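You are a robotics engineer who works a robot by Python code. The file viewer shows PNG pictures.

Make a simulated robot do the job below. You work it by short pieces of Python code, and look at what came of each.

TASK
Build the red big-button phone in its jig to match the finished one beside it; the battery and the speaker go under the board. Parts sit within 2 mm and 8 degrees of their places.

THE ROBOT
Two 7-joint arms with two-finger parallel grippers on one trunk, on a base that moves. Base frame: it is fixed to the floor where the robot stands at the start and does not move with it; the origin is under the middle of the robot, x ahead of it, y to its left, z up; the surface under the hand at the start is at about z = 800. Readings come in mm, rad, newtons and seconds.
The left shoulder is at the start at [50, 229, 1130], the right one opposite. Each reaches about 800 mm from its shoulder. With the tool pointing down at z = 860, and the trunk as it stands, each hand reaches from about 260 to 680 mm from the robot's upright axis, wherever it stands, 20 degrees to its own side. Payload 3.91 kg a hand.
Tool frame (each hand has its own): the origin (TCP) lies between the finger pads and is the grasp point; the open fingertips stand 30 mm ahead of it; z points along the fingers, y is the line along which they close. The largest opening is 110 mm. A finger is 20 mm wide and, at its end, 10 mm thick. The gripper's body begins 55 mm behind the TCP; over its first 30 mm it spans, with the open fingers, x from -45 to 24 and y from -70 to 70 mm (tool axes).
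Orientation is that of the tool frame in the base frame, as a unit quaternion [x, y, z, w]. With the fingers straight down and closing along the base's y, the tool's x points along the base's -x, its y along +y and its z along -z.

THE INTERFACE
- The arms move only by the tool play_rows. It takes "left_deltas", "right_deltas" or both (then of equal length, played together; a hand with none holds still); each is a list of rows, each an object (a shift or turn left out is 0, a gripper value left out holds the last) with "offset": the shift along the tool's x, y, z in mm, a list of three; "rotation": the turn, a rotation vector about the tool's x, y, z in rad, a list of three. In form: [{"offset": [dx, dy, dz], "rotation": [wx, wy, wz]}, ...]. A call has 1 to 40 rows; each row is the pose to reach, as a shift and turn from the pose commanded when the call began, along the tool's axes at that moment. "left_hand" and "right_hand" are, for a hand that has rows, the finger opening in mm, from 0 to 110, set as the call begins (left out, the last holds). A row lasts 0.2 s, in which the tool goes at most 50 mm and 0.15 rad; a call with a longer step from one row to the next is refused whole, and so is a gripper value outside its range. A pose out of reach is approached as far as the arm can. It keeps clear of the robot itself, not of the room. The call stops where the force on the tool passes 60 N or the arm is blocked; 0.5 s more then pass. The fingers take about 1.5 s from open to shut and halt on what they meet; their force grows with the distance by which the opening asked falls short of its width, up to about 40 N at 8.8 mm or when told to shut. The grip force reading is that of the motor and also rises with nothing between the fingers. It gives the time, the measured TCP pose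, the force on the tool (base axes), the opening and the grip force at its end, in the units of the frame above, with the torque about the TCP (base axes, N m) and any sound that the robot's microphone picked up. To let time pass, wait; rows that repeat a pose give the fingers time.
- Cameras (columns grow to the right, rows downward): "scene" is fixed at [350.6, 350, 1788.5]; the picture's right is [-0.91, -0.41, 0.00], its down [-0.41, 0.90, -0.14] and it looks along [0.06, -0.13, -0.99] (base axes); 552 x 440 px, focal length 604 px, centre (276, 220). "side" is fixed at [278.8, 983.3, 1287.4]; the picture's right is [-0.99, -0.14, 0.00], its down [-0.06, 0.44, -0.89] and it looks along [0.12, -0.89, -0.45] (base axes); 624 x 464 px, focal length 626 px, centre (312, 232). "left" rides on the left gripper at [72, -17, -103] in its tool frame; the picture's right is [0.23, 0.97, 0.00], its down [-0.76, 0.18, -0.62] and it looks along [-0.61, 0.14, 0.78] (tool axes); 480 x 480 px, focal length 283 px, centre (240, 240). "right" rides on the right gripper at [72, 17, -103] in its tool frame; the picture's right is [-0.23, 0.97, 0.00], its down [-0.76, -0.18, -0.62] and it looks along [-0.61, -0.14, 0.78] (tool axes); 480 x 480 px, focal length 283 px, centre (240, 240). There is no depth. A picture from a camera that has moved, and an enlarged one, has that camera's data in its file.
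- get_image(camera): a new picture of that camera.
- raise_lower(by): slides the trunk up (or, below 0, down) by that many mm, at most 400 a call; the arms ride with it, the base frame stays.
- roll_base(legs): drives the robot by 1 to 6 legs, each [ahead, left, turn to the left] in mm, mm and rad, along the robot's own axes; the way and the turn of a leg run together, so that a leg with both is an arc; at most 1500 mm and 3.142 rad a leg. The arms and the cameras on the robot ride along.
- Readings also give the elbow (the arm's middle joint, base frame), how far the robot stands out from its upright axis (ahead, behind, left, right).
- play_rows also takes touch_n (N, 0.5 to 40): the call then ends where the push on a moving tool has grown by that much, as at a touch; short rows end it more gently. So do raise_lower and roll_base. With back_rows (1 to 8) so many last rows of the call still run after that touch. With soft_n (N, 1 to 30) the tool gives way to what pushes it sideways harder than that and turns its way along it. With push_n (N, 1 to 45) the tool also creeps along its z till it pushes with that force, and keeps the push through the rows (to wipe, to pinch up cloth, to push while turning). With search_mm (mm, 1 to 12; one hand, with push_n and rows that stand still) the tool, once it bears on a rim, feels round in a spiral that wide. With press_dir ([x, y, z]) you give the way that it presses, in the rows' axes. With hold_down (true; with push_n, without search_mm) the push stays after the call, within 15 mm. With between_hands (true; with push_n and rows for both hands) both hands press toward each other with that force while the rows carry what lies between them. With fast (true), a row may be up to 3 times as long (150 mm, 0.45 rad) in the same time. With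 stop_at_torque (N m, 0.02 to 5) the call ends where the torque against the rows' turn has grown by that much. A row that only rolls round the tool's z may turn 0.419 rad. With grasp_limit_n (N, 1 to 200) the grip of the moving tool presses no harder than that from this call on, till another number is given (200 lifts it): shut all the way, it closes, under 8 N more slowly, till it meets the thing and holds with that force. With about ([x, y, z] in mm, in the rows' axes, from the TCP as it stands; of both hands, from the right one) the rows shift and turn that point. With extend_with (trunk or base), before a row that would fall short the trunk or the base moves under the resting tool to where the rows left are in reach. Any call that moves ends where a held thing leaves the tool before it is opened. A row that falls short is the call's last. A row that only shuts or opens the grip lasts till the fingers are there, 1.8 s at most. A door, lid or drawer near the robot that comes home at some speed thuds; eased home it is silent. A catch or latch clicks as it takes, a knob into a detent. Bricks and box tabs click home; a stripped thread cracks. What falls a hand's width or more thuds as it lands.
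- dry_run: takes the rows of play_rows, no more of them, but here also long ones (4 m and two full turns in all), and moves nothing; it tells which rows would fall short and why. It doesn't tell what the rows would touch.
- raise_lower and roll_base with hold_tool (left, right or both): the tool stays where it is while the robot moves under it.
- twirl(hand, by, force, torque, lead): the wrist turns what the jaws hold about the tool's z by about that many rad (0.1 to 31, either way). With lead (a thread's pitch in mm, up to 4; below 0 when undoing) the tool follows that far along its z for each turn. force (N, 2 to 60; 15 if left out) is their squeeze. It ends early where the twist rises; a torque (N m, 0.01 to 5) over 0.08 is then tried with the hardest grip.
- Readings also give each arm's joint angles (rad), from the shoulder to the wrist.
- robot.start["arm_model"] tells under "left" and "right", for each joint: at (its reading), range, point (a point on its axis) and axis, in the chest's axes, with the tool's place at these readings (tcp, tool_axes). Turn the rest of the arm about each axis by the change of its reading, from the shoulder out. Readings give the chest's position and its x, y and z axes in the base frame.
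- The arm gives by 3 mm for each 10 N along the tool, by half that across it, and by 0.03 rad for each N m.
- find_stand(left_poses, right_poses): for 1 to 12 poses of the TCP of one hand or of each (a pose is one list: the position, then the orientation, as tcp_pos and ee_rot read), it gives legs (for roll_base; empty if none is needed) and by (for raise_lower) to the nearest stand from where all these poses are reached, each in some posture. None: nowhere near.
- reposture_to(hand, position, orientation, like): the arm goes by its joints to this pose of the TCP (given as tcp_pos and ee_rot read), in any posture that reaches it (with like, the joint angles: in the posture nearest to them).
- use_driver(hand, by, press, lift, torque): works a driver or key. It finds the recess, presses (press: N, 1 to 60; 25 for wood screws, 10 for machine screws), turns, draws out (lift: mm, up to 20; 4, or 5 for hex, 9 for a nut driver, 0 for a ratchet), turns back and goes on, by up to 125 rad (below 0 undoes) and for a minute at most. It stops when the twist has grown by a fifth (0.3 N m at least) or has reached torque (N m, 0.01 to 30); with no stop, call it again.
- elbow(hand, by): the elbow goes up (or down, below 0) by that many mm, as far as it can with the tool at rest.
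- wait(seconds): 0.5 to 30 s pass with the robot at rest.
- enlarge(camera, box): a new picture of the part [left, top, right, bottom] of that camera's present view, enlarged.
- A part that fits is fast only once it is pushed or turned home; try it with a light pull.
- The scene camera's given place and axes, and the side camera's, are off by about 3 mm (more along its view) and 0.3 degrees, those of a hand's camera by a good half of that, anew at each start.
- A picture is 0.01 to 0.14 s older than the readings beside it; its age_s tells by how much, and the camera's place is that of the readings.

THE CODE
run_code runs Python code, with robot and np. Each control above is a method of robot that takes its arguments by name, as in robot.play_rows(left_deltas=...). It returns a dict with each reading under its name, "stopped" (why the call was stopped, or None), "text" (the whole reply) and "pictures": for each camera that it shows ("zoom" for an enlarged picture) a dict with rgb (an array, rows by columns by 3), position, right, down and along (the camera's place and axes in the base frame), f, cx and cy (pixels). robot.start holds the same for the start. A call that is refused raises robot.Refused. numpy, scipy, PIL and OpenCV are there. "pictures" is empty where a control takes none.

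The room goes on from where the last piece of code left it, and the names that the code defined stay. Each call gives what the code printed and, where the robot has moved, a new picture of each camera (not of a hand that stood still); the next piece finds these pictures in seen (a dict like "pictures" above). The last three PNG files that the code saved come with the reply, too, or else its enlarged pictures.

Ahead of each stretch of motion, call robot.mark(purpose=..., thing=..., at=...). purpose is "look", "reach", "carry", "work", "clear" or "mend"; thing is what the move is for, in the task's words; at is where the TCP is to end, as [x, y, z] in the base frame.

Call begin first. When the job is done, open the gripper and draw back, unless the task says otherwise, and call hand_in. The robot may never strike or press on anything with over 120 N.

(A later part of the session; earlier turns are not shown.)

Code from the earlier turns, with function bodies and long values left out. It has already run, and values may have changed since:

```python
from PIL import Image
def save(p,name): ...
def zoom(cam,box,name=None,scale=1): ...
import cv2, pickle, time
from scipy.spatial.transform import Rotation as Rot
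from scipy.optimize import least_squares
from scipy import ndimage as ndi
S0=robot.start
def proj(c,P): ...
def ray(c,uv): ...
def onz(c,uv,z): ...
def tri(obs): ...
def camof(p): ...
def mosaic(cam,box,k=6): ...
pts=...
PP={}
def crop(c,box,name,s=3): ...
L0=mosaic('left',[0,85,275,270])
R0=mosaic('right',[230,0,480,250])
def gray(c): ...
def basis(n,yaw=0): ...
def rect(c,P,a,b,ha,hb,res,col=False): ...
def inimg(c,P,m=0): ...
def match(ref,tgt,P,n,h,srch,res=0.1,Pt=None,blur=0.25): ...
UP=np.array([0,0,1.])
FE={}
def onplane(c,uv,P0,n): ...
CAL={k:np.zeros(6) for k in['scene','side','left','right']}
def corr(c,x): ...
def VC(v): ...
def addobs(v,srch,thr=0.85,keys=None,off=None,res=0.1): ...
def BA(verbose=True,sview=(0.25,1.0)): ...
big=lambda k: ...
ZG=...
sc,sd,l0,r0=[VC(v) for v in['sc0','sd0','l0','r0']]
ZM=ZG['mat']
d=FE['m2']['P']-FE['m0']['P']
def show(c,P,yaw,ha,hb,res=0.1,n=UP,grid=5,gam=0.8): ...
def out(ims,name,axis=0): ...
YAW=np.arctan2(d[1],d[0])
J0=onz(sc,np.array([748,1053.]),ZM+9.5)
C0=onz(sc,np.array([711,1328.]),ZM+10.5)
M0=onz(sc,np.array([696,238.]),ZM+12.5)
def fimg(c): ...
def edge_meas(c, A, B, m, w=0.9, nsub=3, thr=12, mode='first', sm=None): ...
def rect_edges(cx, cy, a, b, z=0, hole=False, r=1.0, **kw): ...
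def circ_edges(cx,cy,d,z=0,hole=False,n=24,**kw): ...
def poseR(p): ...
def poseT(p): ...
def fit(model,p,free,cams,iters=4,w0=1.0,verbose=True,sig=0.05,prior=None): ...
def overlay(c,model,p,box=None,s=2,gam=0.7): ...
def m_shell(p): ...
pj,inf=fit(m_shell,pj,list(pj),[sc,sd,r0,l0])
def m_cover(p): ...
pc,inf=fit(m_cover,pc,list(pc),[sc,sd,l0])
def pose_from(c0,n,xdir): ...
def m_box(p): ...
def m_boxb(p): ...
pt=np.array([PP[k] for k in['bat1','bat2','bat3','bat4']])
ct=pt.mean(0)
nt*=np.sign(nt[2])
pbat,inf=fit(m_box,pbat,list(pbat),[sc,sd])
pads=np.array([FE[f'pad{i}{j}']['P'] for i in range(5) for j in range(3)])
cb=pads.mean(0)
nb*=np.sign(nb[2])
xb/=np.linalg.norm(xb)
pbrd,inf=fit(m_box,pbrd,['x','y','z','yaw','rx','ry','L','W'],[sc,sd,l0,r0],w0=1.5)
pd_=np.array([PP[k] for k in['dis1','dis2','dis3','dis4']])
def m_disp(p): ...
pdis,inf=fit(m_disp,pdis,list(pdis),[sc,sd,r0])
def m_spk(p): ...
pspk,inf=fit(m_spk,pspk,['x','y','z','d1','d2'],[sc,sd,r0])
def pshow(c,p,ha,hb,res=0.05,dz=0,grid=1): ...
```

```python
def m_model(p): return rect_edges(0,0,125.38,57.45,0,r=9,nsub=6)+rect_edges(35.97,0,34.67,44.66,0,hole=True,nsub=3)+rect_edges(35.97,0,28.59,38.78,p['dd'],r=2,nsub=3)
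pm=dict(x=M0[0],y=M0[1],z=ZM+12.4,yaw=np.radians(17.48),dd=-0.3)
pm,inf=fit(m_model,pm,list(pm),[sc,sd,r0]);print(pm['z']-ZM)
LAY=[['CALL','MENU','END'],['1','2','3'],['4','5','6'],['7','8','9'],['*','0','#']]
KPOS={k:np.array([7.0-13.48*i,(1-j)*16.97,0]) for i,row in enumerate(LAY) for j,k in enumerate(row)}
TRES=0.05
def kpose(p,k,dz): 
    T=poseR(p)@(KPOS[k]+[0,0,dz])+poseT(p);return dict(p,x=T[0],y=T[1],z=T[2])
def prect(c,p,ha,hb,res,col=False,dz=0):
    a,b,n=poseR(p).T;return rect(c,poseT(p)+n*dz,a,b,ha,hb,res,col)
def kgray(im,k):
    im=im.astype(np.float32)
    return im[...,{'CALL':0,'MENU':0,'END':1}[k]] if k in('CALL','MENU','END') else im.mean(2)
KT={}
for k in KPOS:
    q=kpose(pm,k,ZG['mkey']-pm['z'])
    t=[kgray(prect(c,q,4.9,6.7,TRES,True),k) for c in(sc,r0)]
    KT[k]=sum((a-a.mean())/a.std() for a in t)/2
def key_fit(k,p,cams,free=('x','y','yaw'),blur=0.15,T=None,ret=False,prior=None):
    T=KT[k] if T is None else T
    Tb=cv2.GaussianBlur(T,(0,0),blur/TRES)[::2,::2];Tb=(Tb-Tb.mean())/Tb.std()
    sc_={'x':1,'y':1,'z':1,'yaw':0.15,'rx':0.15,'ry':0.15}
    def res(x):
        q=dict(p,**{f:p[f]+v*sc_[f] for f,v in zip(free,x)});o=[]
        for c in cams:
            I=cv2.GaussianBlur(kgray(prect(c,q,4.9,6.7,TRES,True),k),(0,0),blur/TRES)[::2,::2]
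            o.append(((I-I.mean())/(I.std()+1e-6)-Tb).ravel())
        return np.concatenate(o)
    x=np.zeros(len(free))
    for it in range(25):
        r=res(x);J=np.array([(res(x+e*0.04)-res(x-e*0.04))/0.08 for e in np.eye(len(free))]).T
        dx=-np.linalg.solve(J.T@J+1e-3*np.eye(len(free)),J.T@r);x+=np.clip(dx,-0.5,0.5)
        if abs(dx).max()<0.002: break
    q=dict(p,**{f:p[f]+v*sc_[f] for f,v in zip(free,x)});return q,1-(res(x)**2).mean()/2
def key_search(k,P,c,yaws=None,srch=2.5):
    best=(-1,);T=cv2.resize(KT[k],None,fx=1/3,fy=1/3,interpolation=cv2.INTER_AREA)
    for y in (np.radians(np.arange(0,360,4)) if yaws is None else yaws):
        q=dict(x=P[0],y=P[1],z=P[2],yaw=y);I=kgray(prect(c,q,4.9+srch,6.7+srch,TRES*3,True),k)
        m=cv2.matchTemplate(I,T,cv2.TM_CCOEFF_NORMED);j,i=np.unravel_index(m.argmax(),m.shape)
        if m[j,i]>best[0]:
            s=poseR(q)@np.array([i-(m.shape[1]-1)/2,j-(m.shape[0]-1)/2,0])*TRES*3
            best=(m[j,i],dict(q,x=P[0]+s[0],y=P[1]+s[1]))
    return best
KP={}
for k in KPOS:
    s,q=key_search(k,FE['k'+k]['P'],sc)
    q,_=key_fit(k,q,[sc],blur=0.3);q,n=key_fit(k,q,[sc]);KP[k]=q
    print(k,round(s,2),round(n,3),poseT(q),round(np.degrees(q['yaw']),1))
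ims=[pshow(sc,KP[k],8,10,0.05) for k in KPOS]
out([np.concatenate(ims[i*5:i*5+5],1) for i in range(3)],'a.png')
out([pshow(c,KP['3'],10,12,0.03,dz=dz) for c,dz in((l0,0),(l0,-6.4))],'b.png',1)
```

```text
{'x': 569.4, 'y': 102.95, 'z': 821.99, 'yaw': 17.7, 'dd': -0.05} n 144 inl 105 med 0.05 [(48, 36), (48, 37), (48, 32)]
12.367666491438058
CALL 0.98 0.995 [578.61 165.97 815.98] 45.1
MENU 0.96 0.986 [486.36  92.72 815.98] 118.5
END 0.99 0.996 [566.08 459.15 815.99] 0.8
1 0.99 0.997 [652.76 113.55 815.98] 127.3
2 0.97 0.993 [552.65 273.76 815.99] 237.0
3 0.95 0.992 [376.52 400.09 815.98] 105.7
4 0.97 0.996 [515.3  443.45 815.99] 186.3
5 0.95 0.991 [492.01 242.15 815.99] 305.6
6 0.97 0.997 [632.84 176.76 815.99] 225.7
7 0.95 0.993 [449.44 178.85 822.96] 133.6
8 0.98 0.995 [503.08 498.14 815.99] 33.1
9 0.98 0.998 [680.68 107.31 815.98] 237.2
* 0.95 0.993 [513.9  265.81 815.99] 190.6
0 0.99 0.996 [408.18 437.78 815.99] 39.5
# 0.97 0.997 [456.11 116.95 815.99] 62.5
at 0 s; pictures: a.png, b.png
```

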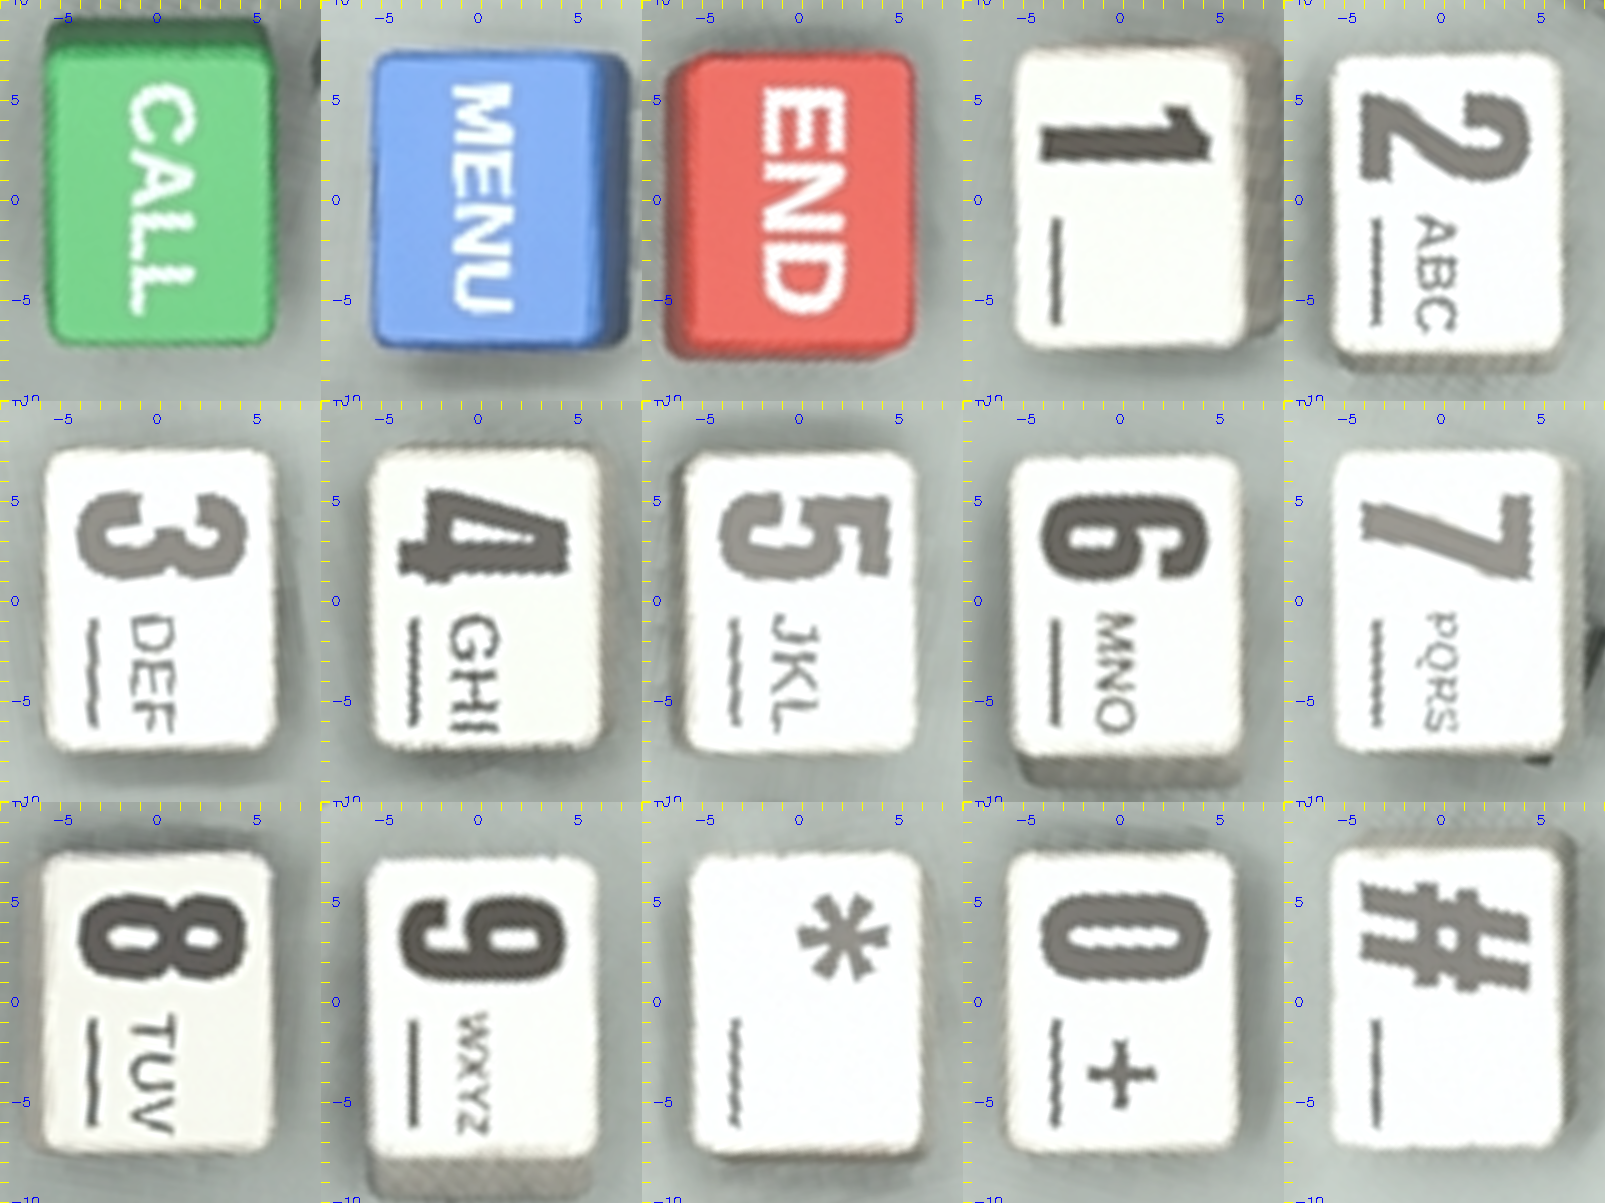

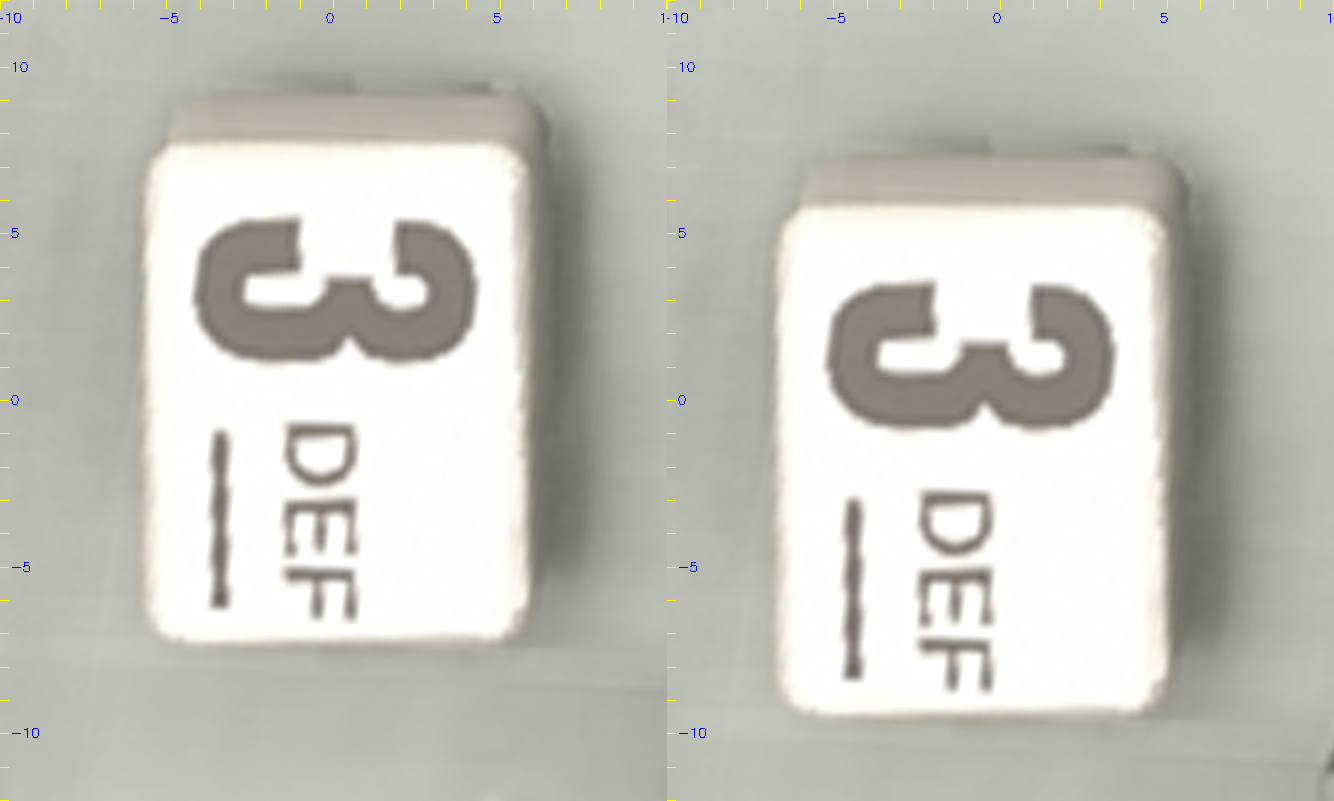

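```python
def m_key(p): return rect_edges(0,0,p['L'],p['W'],-0.25,r=1.6,nsub=2,only='sil',mode='max',w=0.6)
def key_off(k,q,cams,verbose=False):
    q2,inf=fit(m_key,dict(q,L=11.35,W=14.85),['x','y','yaw'],cams,verbose=verbose,prior=dict(x=0.5,y=0.5,yaw=0.02))
    return poseR(q).T@(poseT(q2)-poseT(q)),np.degrees(q2['yaw']-q['yaw']),inf
vis={'CALL':[sc,sd,r0],'MENU':[sc,sd,r0],'END':[sc,sd,l0],'1':[sc,sd,r0],'2':[sc,sd,r0],'3':[sc,sd,l0],'4':[sc,sd,l0],'5':[sc,sd,r0],'6':[sc,sd,r0],'7':[sc,sd,r0,l0],'8':[sc,sd,l0],'9':[sc,sd,r0],'*':[sc,sd,r0],'0':[sc,sd,l0],'#':[sc,sd,r0]}
for k in KPOS:
    o,dy,inf=key_off(k,KP[k],vis[k]);print(k,o,round(dy,2),inf['n'],inf['inl'])
pm2,inf=fit(m_model,dict(pm,yaw=np.radians(17.48)),['x','y','z','yaw','dd'],[sc,sd,r0],w0=0.6,iters=6)
out([overlay(c,m_model,pm2,s=2)[:560,:1000] for c in(sc,)],'a.png')
out(overlay(r0,m_model,pm2,s=3),'b.png')
```

```text
CALL [-0.05 -0.01  0.  ] 0.24 12 8
MENU [0.05 0.39 0.  ] -0.13 14 8
END [-0.13 -0.18  0.  ] 2.3 12 7
1 [0.16 0.08 0.  ] 0.37 12 8
2 [ 0.12 -0.08  0.  ] 0.97 12 11
3 [0.03 0.08 0.  ] 0.47 12 12
4 [0.22 0.07 0.  ] 0.21 14 12
5 [ 0.07 -0.05  0.  ] 0.54 12 10
6 [ 0.08 -0.09  0.  ] 0.46 12 10
7 [0.11 0.09 0.  ] 0.19 16 14
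8 [-0.08  0.11  0.  ] 0.67 12 10
9 [ 0.06 -0.04  0.  ] 0.5 12 11
* [0.17 0.17 0.  ] 0.75 12 10
0 [-0.08  0.13  0.  ] 0.92 12 9
# [0.01 0.12 0.  ] 0.43 12 12
{'x': 569.4, 'y': 102.95, 'z': 821.99, 'yaw': 17.7, 'dd': -0.05} n 144 inl 105 med 0.05 [(48, 36), (48, 37), (48, 32)]
at 0 s; pictures: a.png, b.png
```

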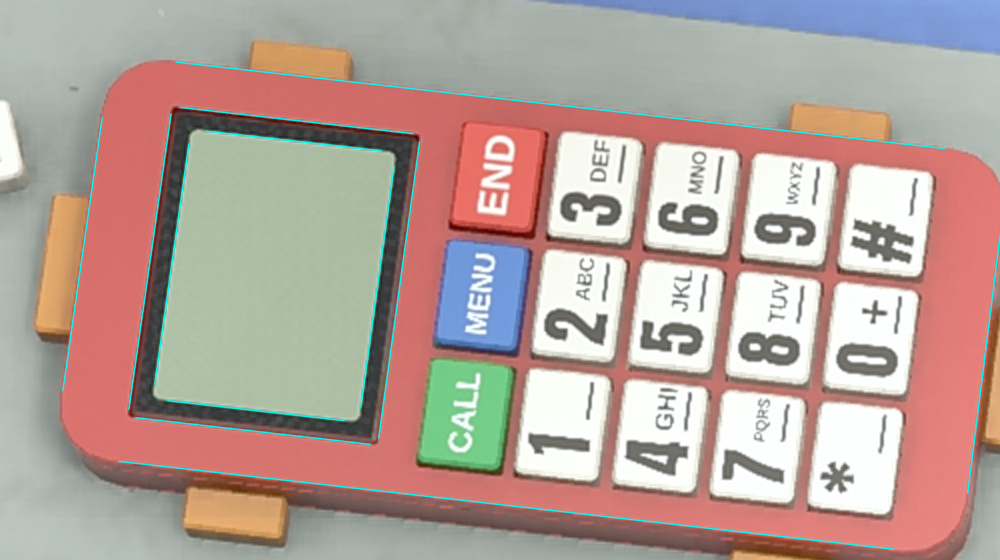

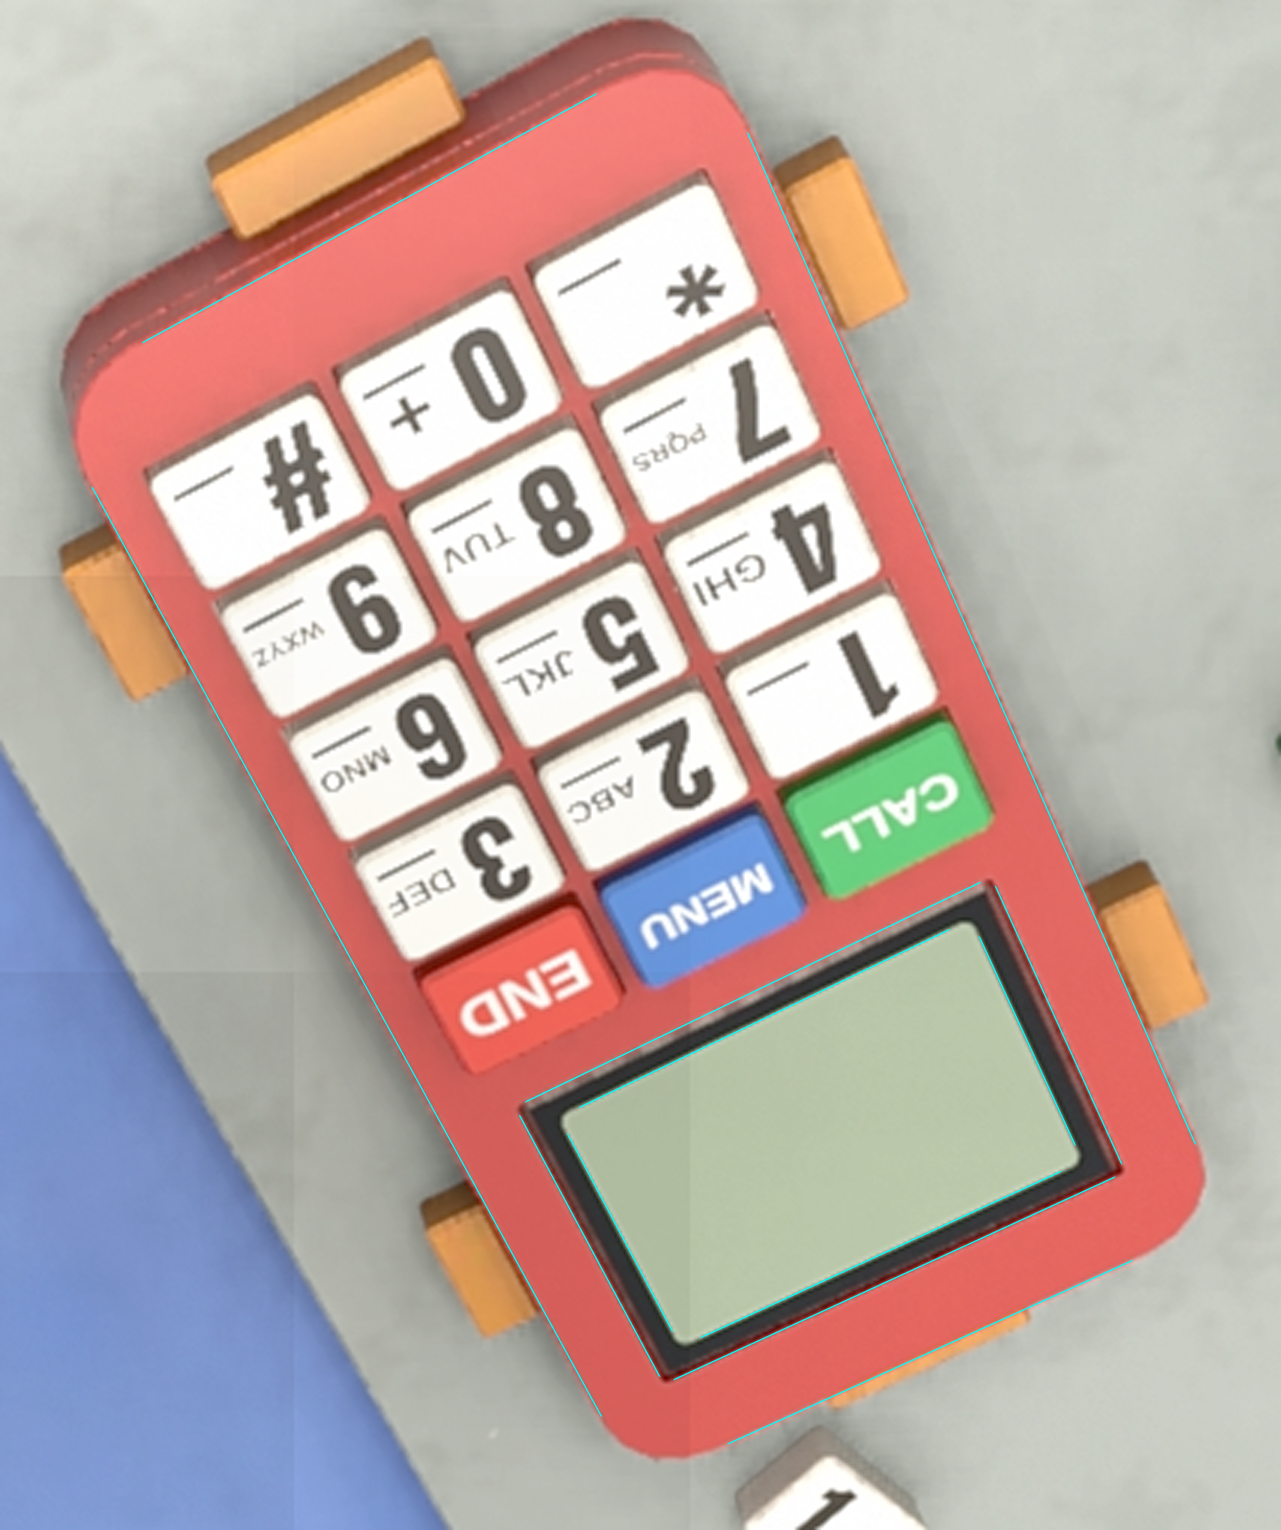

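```python
np.set_printoptions(precision=4)
print(S0['left_tcp_pos'],S0['left_ee_rot'],S0['pictures']['left']['right'],S0['pictures']['left']['down'],S0['pictures']['left']['along'])
for h,c in(('left',L0),('right',R0)):
    Rt=Rot.from_quat(S0[h+'_ee_rot']).as_matrix();pt_=np.array(S0[h+'_tcp_pos'])
    print(h,Rt.T@(c['C']-pt_),c['R']@Rt)
np.set_printoptions(precision=2)
LF1=mosaic('left',[70,125,150,205]);LF2=mosaic('left',[315,180,395,260])
Rt=Rot.from_quat(S0['left_ee_rot']).as_matrix();pt_=np.array(S0['left_tcp_pos'])
def finger_lines(gap):
    L=[]
    for s in(1,-1):
        y=s*gap/2
        L+=[((10,y,30),(-10,y,30)),((10,y,30),(10,y,-10)),((-10,y,30),(-10,y,-10)),((10,y,30),(10,y+s*10,30))]
    return np.array(L,float)
def drawL(c,L,s=2,gam=0.5,box=None):
    im=c['img'];l=t=0
    if box is not None: l,t,r,b=[int(v) for v in box];im=im[t:b,l:r]
    im=cv2.resize(im,None,fx=s,fy=s,interpolation=cv2.INTER_CUBIC);im=(255*(im/255.)**gam).astype(np.uint8)
    for q in L:
        q=((proj(c,q)-[l,t]+0.5)*s-0.5)*16
        cv2.line(im,tuple(int(v) for v in q[0]),tuple(int(v) for v in q[1]),(0,255,255),1,cv2.LINE_AA,4)
    return im
L=finger_lines(109.8)@Rt.T+pt_
out([drawL(corr(c,CAL['left']),L) for c in(LF1,LF2)],'a.png',1)
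SF=mosaic('side',[305,180,365,260]);out(drawL(corr(SF,CAL['side']),L),'b.png')
RF=mosaic('scene',[295,35,345,100]);Rr=Rot.from_quat(S0['right_ee_rot']).as_matrix()
out(drawL(corr(RF,CAL['scene']),finger_lines(109.9)@Rr.T+S0['right_tcp_pos'],3),'c.png')
```

```text
[328.5, 435.0, 1055.8] [-0.001, 1.0, 0.001, 0.002] [-0.2282  0.9736  0.001 ] [0.761  0.1777 0.6241] [ 0.6074  0.1432 -0.7815]
left [  72.1184  -15.7487 -103.5211] [[ 0.2263  0.9741  0.    ]
 [-0.7638  0.1774 -0.6206]
 [-0.6045  0.1404  0.7841]]
right [  72.7      17.7058 -102.8648] [[-0.227   0.9739  0.0029]
 [-0.7616 -0.1757 -0.6238]
 [-0.607  -0.1438  0.7816]]
at 0 s; pictures: a.png, b.png, c.png
```

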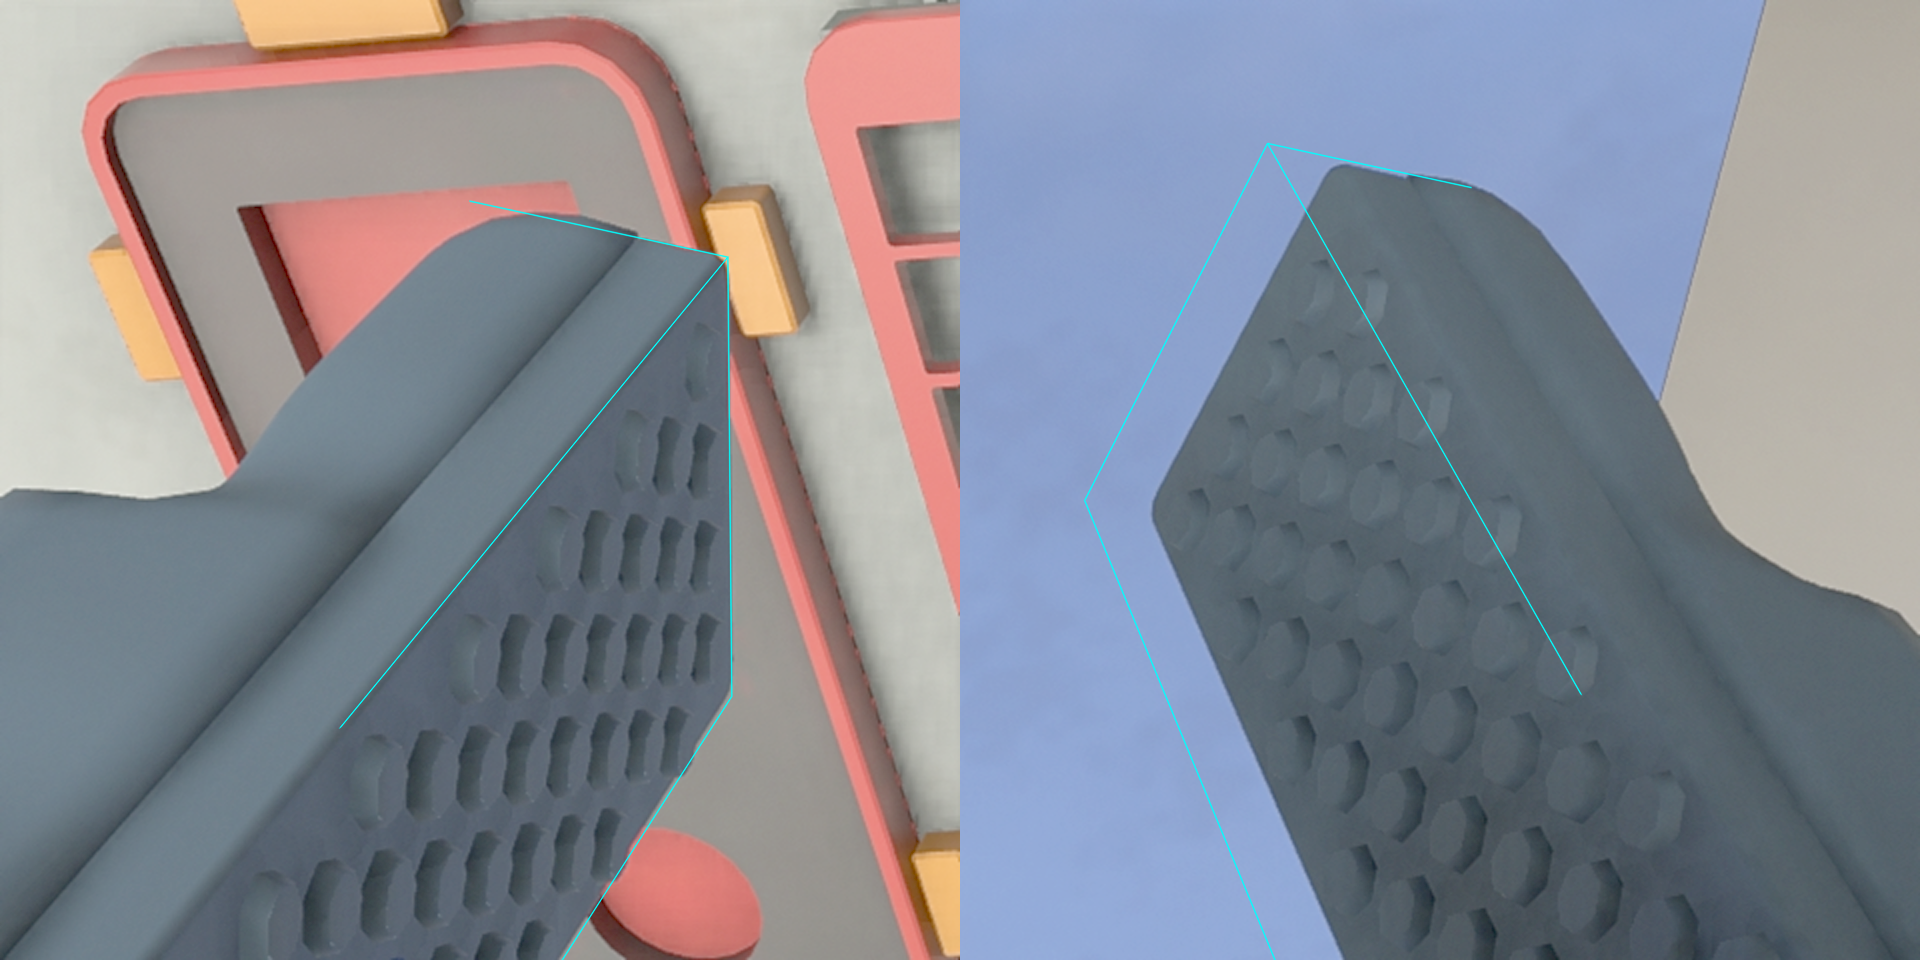

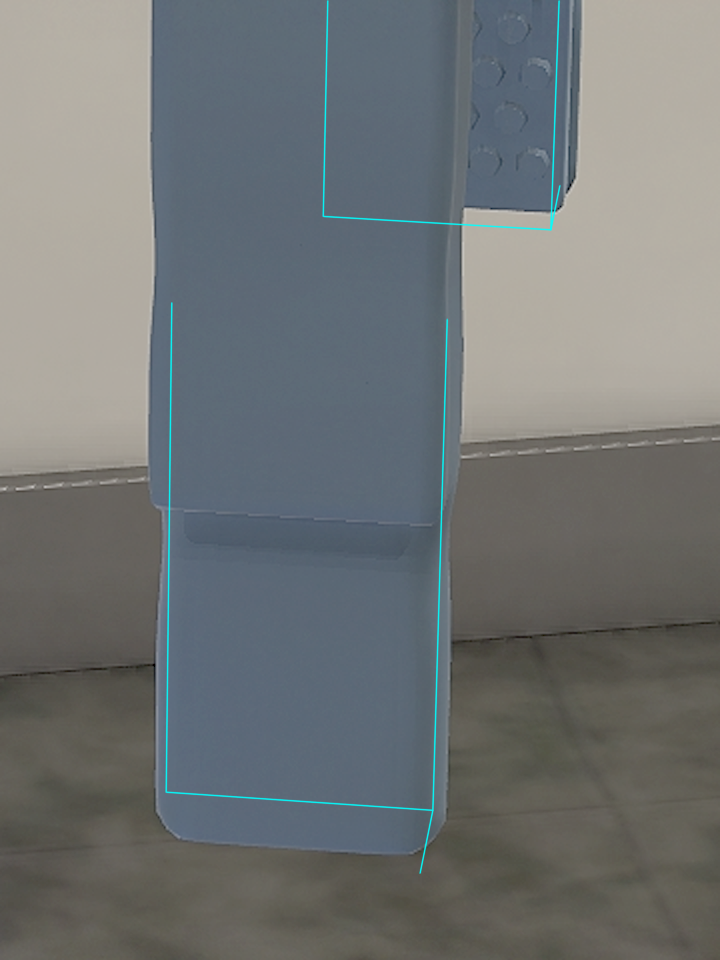

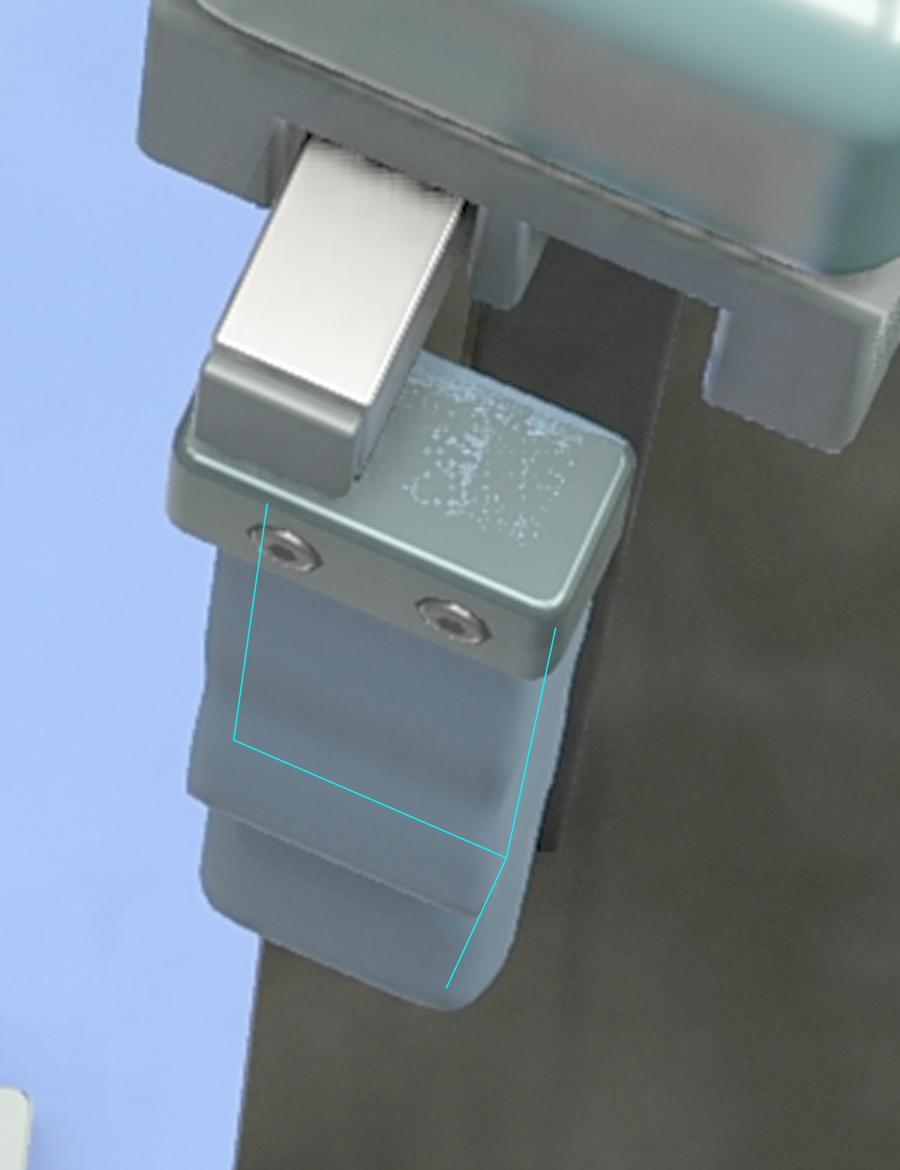

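```python
YAW=pj['yaw']
def m_top(p): return rect_edges(0,0,p['L'],p['W'],0,r=0.8,nsub=2)
postpx=[(384,454),(534,472),(685,490),(837,508),(988,526),(514,613),(818,650),(493,756),(646,774),(799,793),(952,811)]
POSTS=[]
for uv in postpx:
    P=onz(sc,np.array(uv,float),ZM+7);q,inf=fit(m_top,dict(x=P[0],y=P[1],z=ZM+7,yaw=YAW,L=8,W=9),['x','y','L','W'],[sc,sd],verbose=False);POSTS.append(q)
Rj=poseR(pj);Tj=poseT(pj)
toJ=lambda P:(np.asarray(P)-Tj)@Rj
for q in POSTS: print(toJ(poseT(q)),round(q['L'],2),round(q['W'],2))
OB=[]  # name, centre(J frame xy), L, W, yaw(J), top height over mat
for i in range(5):
    for j in range(3):
        pass
for k in KP: print(k,toJ(poseT(KP[k]))[:2],round(np.degrees(KP[k]['yaw']-YAW),1))
for n,q in(('bat',pbat),('brd',pbrd),('cov',pc),('dis',pdis),('spk',pspk),('model',pm)): print(n,toJ(poseT(q)),round(np.degrees(q['yaw']-YAW),1))
top=show(sc,Tj+Rj@np.array([40,-40,-2.5]),YAW,135,235,0.25,grid=10);out(top,'a.png')
```

```text
[ 121.61 -151.62   -1.97] 7.68 8.71
[  79.66 -151.58   -1.97] 7.68 8.71
[  37.73 -151.56   -1.97] 7.69 8.66
[  -4.21 -151.73   -1.97] 7.71 9.0
[ -46.09 -151.5    -1.97] 7.66 8.59
[  79.68 -111.63   -1.97] 7.63 8.7
[  -4.17 -111.57   -1.97] 7.74 8.6
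[ 79.69 -71.88  -1.97] 7.65 8.99
[ 37.85 -71.69  -1.97] 7.54 8.71
[ -4.14 -71.64  -1.97] 7.78 8.64
[-46.06 -71.8   -1.97] 7.69 9.04
CALL [  71.41 -164.2 ] 27.6
MENU [ -38.58 -206.36] 101.0
END [147.51 119.21] -16.7
1 [ 126.4  -236.47] 109.8
2 [ 79.02 -53.59] 219.5
3 [-51.04 119.81] 88.3
4 [ 94.36 119.48] 168.9
5 [ 11.69 -65.53] 288.1
6 [ 126.38 -170.2 ] 208.2
7 [ -47.93 -113.13] 116.1
8 [ 99.13 175.32] 15.7
9 [ 151.15 -250.81] 219.7
* [ 39.67 -49.54] 173.1
0 [ -9.52 146.25] 22.0
# [ -60.15 -174.17] 45.1
bat [129.97 -85.55   1.75] 88.9
brd [110.05  36.66  -1.73] -77.8
cov [-0.01 73.96  1.33] 0.0
dis [  38.69 -112.16    1.93] -24.0
spk [ -56.06 -250.3    -4.14] -17.5
model [  43.7  -221.55    3.4 ] 0.2
at 0 s; pictures: a.png
```

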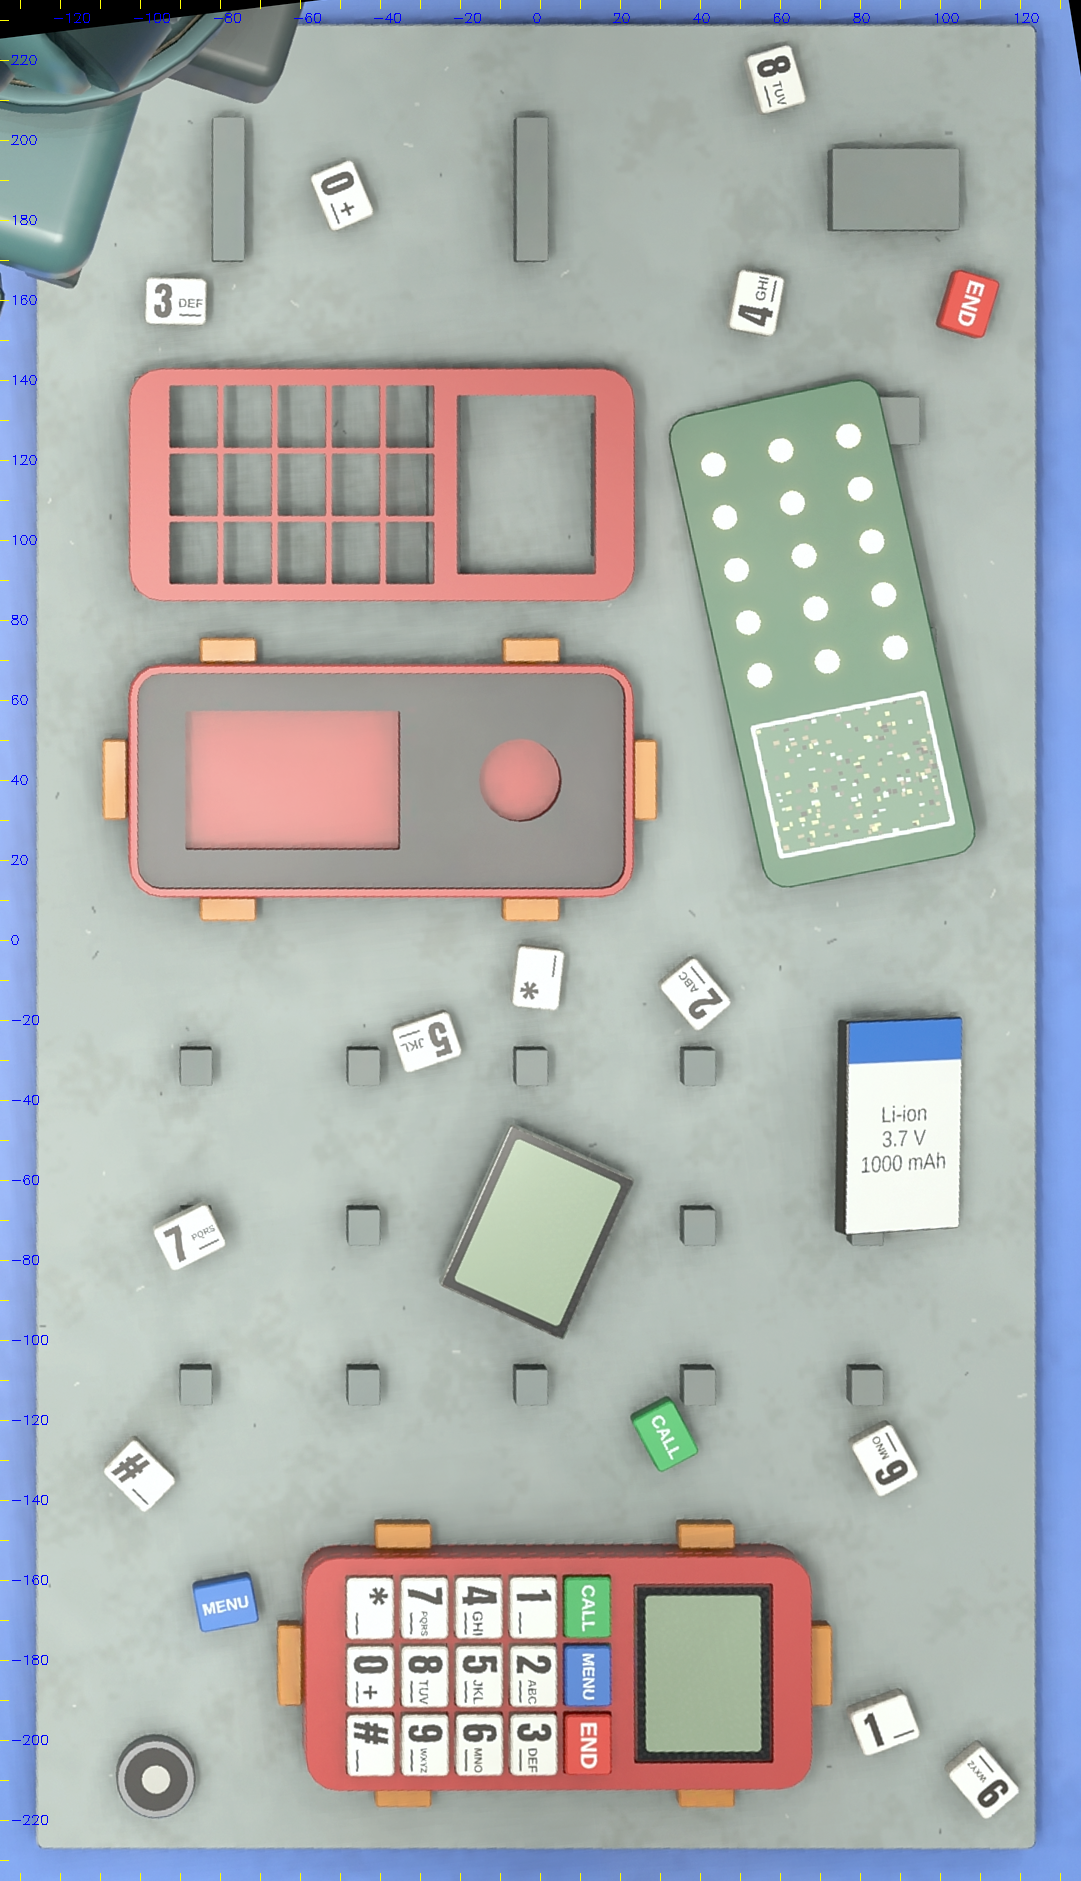

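```python
def box2(cx,cy,L,W,yaw=0):
    c,s=np.cos(yaw),np.sin(yaw);q=np.array([[1,1],[-1,1],[-1,-1],[1,-1]])*[L/2,W/2]
    return q@np.array([[c,s],[-s,c]])+[cx,cy]
def pdist(A,B):
    sep=-1e9
    for P,Q in((A,B),(B,A)):
        for i in range(4):
            e=P[(i+1)%4]-P[i];n=np.array([e[1],-e[0]])/np.linalg.norm(e)
            sep=max(sep,((Q-P[i])@n).min())
    if sep<=0: return sep
    d=1e9
    for P,Q in((A,B),(B,A)):
        for i in range(4):
            a,b=P[i],P[(i+1)%4];t=np.clip((Q-a)@(b-a)/((b-a)@(b-a)),0,1);d=min(d,np.linalg.norm(Q-a-t[:,None]*(b-a),axis=1).min())
    return d
OBJ={}
for i,u in enumerate([121.6,79.68,37.75,-4.17,-46.08]):
    for j,v in enumerate([-151.57,-111.6,-71.68]): OBJ[f'post{i}{j}']=box2(u,v,7.8,8.8)
for nm,(u,v) in(('J',(0,0)),('M',(43.7,-221.5))):
    OBJ[nm+'shell']=box2(u,v,125.6,57.6)
    for s in(1,-1):
        OBJ[f'{nm}e{s}']=box2(u+s*66,v,6,20)
        for t in(1,-1): OBJ[f'{nm}s{s}{t}']=box2(u+t*37.7,v+s*32,14,6)
OBJ['railA']=box2(-38,147.7,8,36);OBJ['railB']=box2(37.7,147.7,8,36);OBJ['blk']=box2(129,147.7,32,20);OBJ['blk2']=box2(124,90,22,12)
OBJ['railC']=box2(-57.5,74,8,54);OBJ['railD']=box2(16,74,8,54);OBJ['railE']=box2(57,74,8,36)
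for k in KP:
    P=toJ(poseT(KP[k]));OBJ['key'+k]=box2(P[0],P[1],11.5,15,KP[k]['yaw']-YAW)
def fingers2(c,ang,w,off,fw=21.5,ft=10.5):
    y=np.array([np.cos(ang),np.sin(ang)]);x=np.array([-y[1],y[0]])
    return [box2(*(c+x*off+s*y*(w/2+ft/2)),ft,fw,ang) for s in(1,-1)]
def clear(F,skip):
    return min((pdist(f,o),n) for f in F for n,o in OBJ.items() if n not in skip)
for k in KP:
    P=toJ(poseT(KP[k]))[:2];a=KP[k]['yaw']-YAW
    skip=['key'+k]+(['post41'] if k=='7' else [])
    for nm,ang,w in(('short',a,11.5),('long',a+np.pi/2,15)):
        print(k,nm,[(off,)+tuple((lambda r:(round(r[0],1),r[1]))(clear(fingers2(P,ang,w+5,off),skip))) for off in(-6,-3,0,3,6)])
```

```text
CALL short [(-6, np.float64(-3.1), 'post10'), (-3, np.float64(-6.1), 'post10'), (0, np.float64(-9.1), 'post10'), (3, np.float64(-10.4), 'post10'), (6, np.float64(-10.4), 'post10')]
CALL long [(-6, np.float64(-3.1), 'post10'), (-3, np.float64(-3.1), 'post10'), (0, np.float64(-0.5), 'post10'), (3, np.float64(0.6), 'Ms11'), (6, np.float64(0.6), 'Ms11')]
MENU short [(-6, np.float64(-6.7), 'Me-1'), (-3, np.float64(-3.8), 'Me-1'), (0, np.float64(-0.9), 'Me-1'), (3, np.float64(2.1), 'Me-1'), (6, np.float64(5.0), 'Me-1')]
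MENU long [(-6, np.float64(-1.6), 'Mshell'), (-3, np.float64(-2.1), 'Mshell'), (0, np.float64(-3.2), 'Me-1'), (3, np.float64(-6.2), 'Me-1'), (6, np.float64(-7.9), 'Me-1')]
END short [(-6, np.float64(8.6), 'blk'), (-3, np.float64(5.7), 'blk'), (0, np.float64(2.8), 'blk'), (3, np.float64(-0.1), 'blk'), (6, np.float64(-2.9), 'blk')]
END long [(-6, np.float64(3.0), 'blk'), (-3, np.float64(-0.0), 'blk'), (0, np.float64(-3.0), 'blk'), (3, np.float64(-5.1), 'blk'), (6, np.float64(-6.0), 'blk')]
1 short [(-6, np.float64(-4.0), 'key9'), (-3, np.float64(-3.0), 'key9'), (0, np.float64(-2.8), 'Me1'), (3, np.float64(-5.6), 'Me1'), (6, np.float64(-8.4), 'Me1')]
1 long [(-6, np.float64(-6.8), 'Me1'), (-3, np.float64(-4.4), 'Me1'), (0, np.float64(-3.0), 'Mshell'), (3, np.float64(-2.0), 'Mshell'), (6, np.float64(-3.4), 'key9')]
2 short [(-6, np.float64(3.7), 'post12'), (-3, np.float64(0.7), 'post12'), (0, np.float64(-2.3), 'post12'), (3, np.float64(-5.3), 'post12'), (6, np.float64(-7.5), 'post12')]
2 long [(-6, np.float64(-10.2), 'post12'), (-3, np.float64(-8.6), 'post12'), (0, np.float64(-5.6), 'post12'), (3, np.float64(-2.6), 'post12'), (6, np.float64(0.4), 'post12')]
3 short [(-6, np.float64(-8.3), 'railA'), (-3, np.float64(-5.3), 'railA'), (0, np.float64(-2.3), 'railA'), (3, np.float64(0.1), 'railC'), (6, np.float64(0.1), 'railC')]
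3 long [(-6, np.float64(-6.5), 'railA'), (-3, np.float64(-3.5), 'railA'), (0, np.float64(-0.5), 'railA'), (3, np.float64(2.4), 'railA'), (6, np.float64(2.4), 'railC')]
4 short [(-6, np.float64(4.7), 'blk'), (-3, np.float64(7.7), 'blk'), (0, np.float64(9.6), 'blk2'), (3, np.float64(7.0), 'blk2'), (6, np.float64(4.9), 'blk2')]
4 long [(-6, np.float64(10.0), 'blk'), (-3, np.float64(7.1), 'blk'), (0, np.float64(4.1), 'blk'), (3, np.float64(1.4), 'blk'), (6, np.float64(1.0), 'blk')]
5 short [(-6, np.float64(1.9), 'post32'), (-3, np.float64(2.1), 'post32'), (0, np.float64(4.4), 'post32'), (3, np.float64(4.0), 'post22'), (6, np.float64(1.0), 'post22')]
5 long [(-6, np.float64(-8.6), 'post32'), (-3, np.float64(-8.6), 'post32'), (0, np.float64(-8.6), 'post32'), (3, np.float64(-8.6), 'post32'), (6, np.float64(-8.6), 'post32')]
6 short [(-6, np.float64(0.2), 'post00'), (-3, np.float64(1.7), 'post00'), (0, np.float64(3.2), 'post00'), (3, np.float64(5.7), 'post00'), (6, np.float64(8.5), 'post00')]
6 long [(-6, np.float64(-5.7), 'post00'), (-3, np.float64(-7.5), 'post00'), (0, np.float64(-7.5), 'post00'), (3, np.float64(-7.5), 'post00'), (6, np.float64(-7.5), 'post00')]
7 short [(-6, np.float64(12.9), 'post42'), (-3, np.float64(13.8), 'post40'), (0, np.float64(12.5), 'post40'), (3, np.float64(11.3), 'post40'), (6, np.float64(10.9), 'post40')]
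7 long [(-6, np.float64(14.0), 'post42'), (-3, np.float64(17.0), 'post42'), (0, np.float64(16.7), 'post31'), (3, np.float64(15.4), 'post31'), (6, np.float64(12.9), 'post40')]
8 short [(-6, np.float64(4.0), 'blk'), (-3, np.float64(7.0), 'blk'), (0, np.float64(10.0), 'blk'), (3, np.float64(13.0), 'blk'), (6, np.float64(16.0), 'blk')]
8 long [(-6, np.float64(0.2), 'blk'), (-3, np.float64(0.2), 'blk'), (0, np.float64(0.2), 'blk'), (3, np.float64(0.9), 'blk'), (6, np.float64(3.8), 'blk')]
9 short [(-6, np.float64(3.2), 'key1'), (-3, np.float64(6.0), 'key1'), (0, np.float64(8.8), 'key1'), (3, np.float64(11.7), 'key1'), (6, np.float64(14.6), 'key1')]
9 long [(-6, np.float64(-1.6), 'key1'), (-3, np.float64(-1.6), 'key1'), (0, np.float64(-1.6), 'key1'), (3, np.float64(-1.6), 'key1'), (6, np.float64(-0.5), 'key1')]
* short [(-6, np.float64(-2.8), 'Js-11'), (-3, np.float64(-0.4), 'Js-11'), (0, np.float64(2.5), 'key5'), (3, np.float64(1.3), 'key5'), (6, np.float64(-0.0), 'key5')]
* long [(-6, np.float64(-7.1), 'Js-11'), (-3, np.float64(-7.1), 'Js-11'), (0, np.float64(-7.1), 'Js-11'), (3, np.float64(-6.7), 'Js-11'), (6, np.float64(-6.4), 'Js-11')]
0 short [(-6, np.float64(5.3), 'railA'), (-3, np.float64(4.2), 'railA'), (0, np.float64(3.1), 'railA'), (3, np.float64(1.9), 'railA'), (6, np.float64(0.8), 'railA')]
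0 long [(-6, np.float64(12.4), 'railA'), (-3, np.float64(9.6), 'railA'), (0, np.float64(6.8), 'railA'), (3, np.float64(4.0), 'railA'), (6, np.float64(1.3), 'railA')]
# short [(-6, np.float64(1.6), 'post40'), (-3, np.float64(1.3), 'post40'), (0, np.float64(1.3), 'post40'), (3, np.float64(1.3), 'post40'), (6, np.float64(1.3), 'post40')]
# long [(-6, np.float64(5.4), 'post40'), (-3, np.float64(7.7), 'post40'), (0, np.float64(8.5), 'keyMENU'), (3, np.float64(8.5), 'keyMENU'), (6, np.float64(8.5), 'keyMENU')]
at 0 s; pictures: none, as the robot has not moved
```

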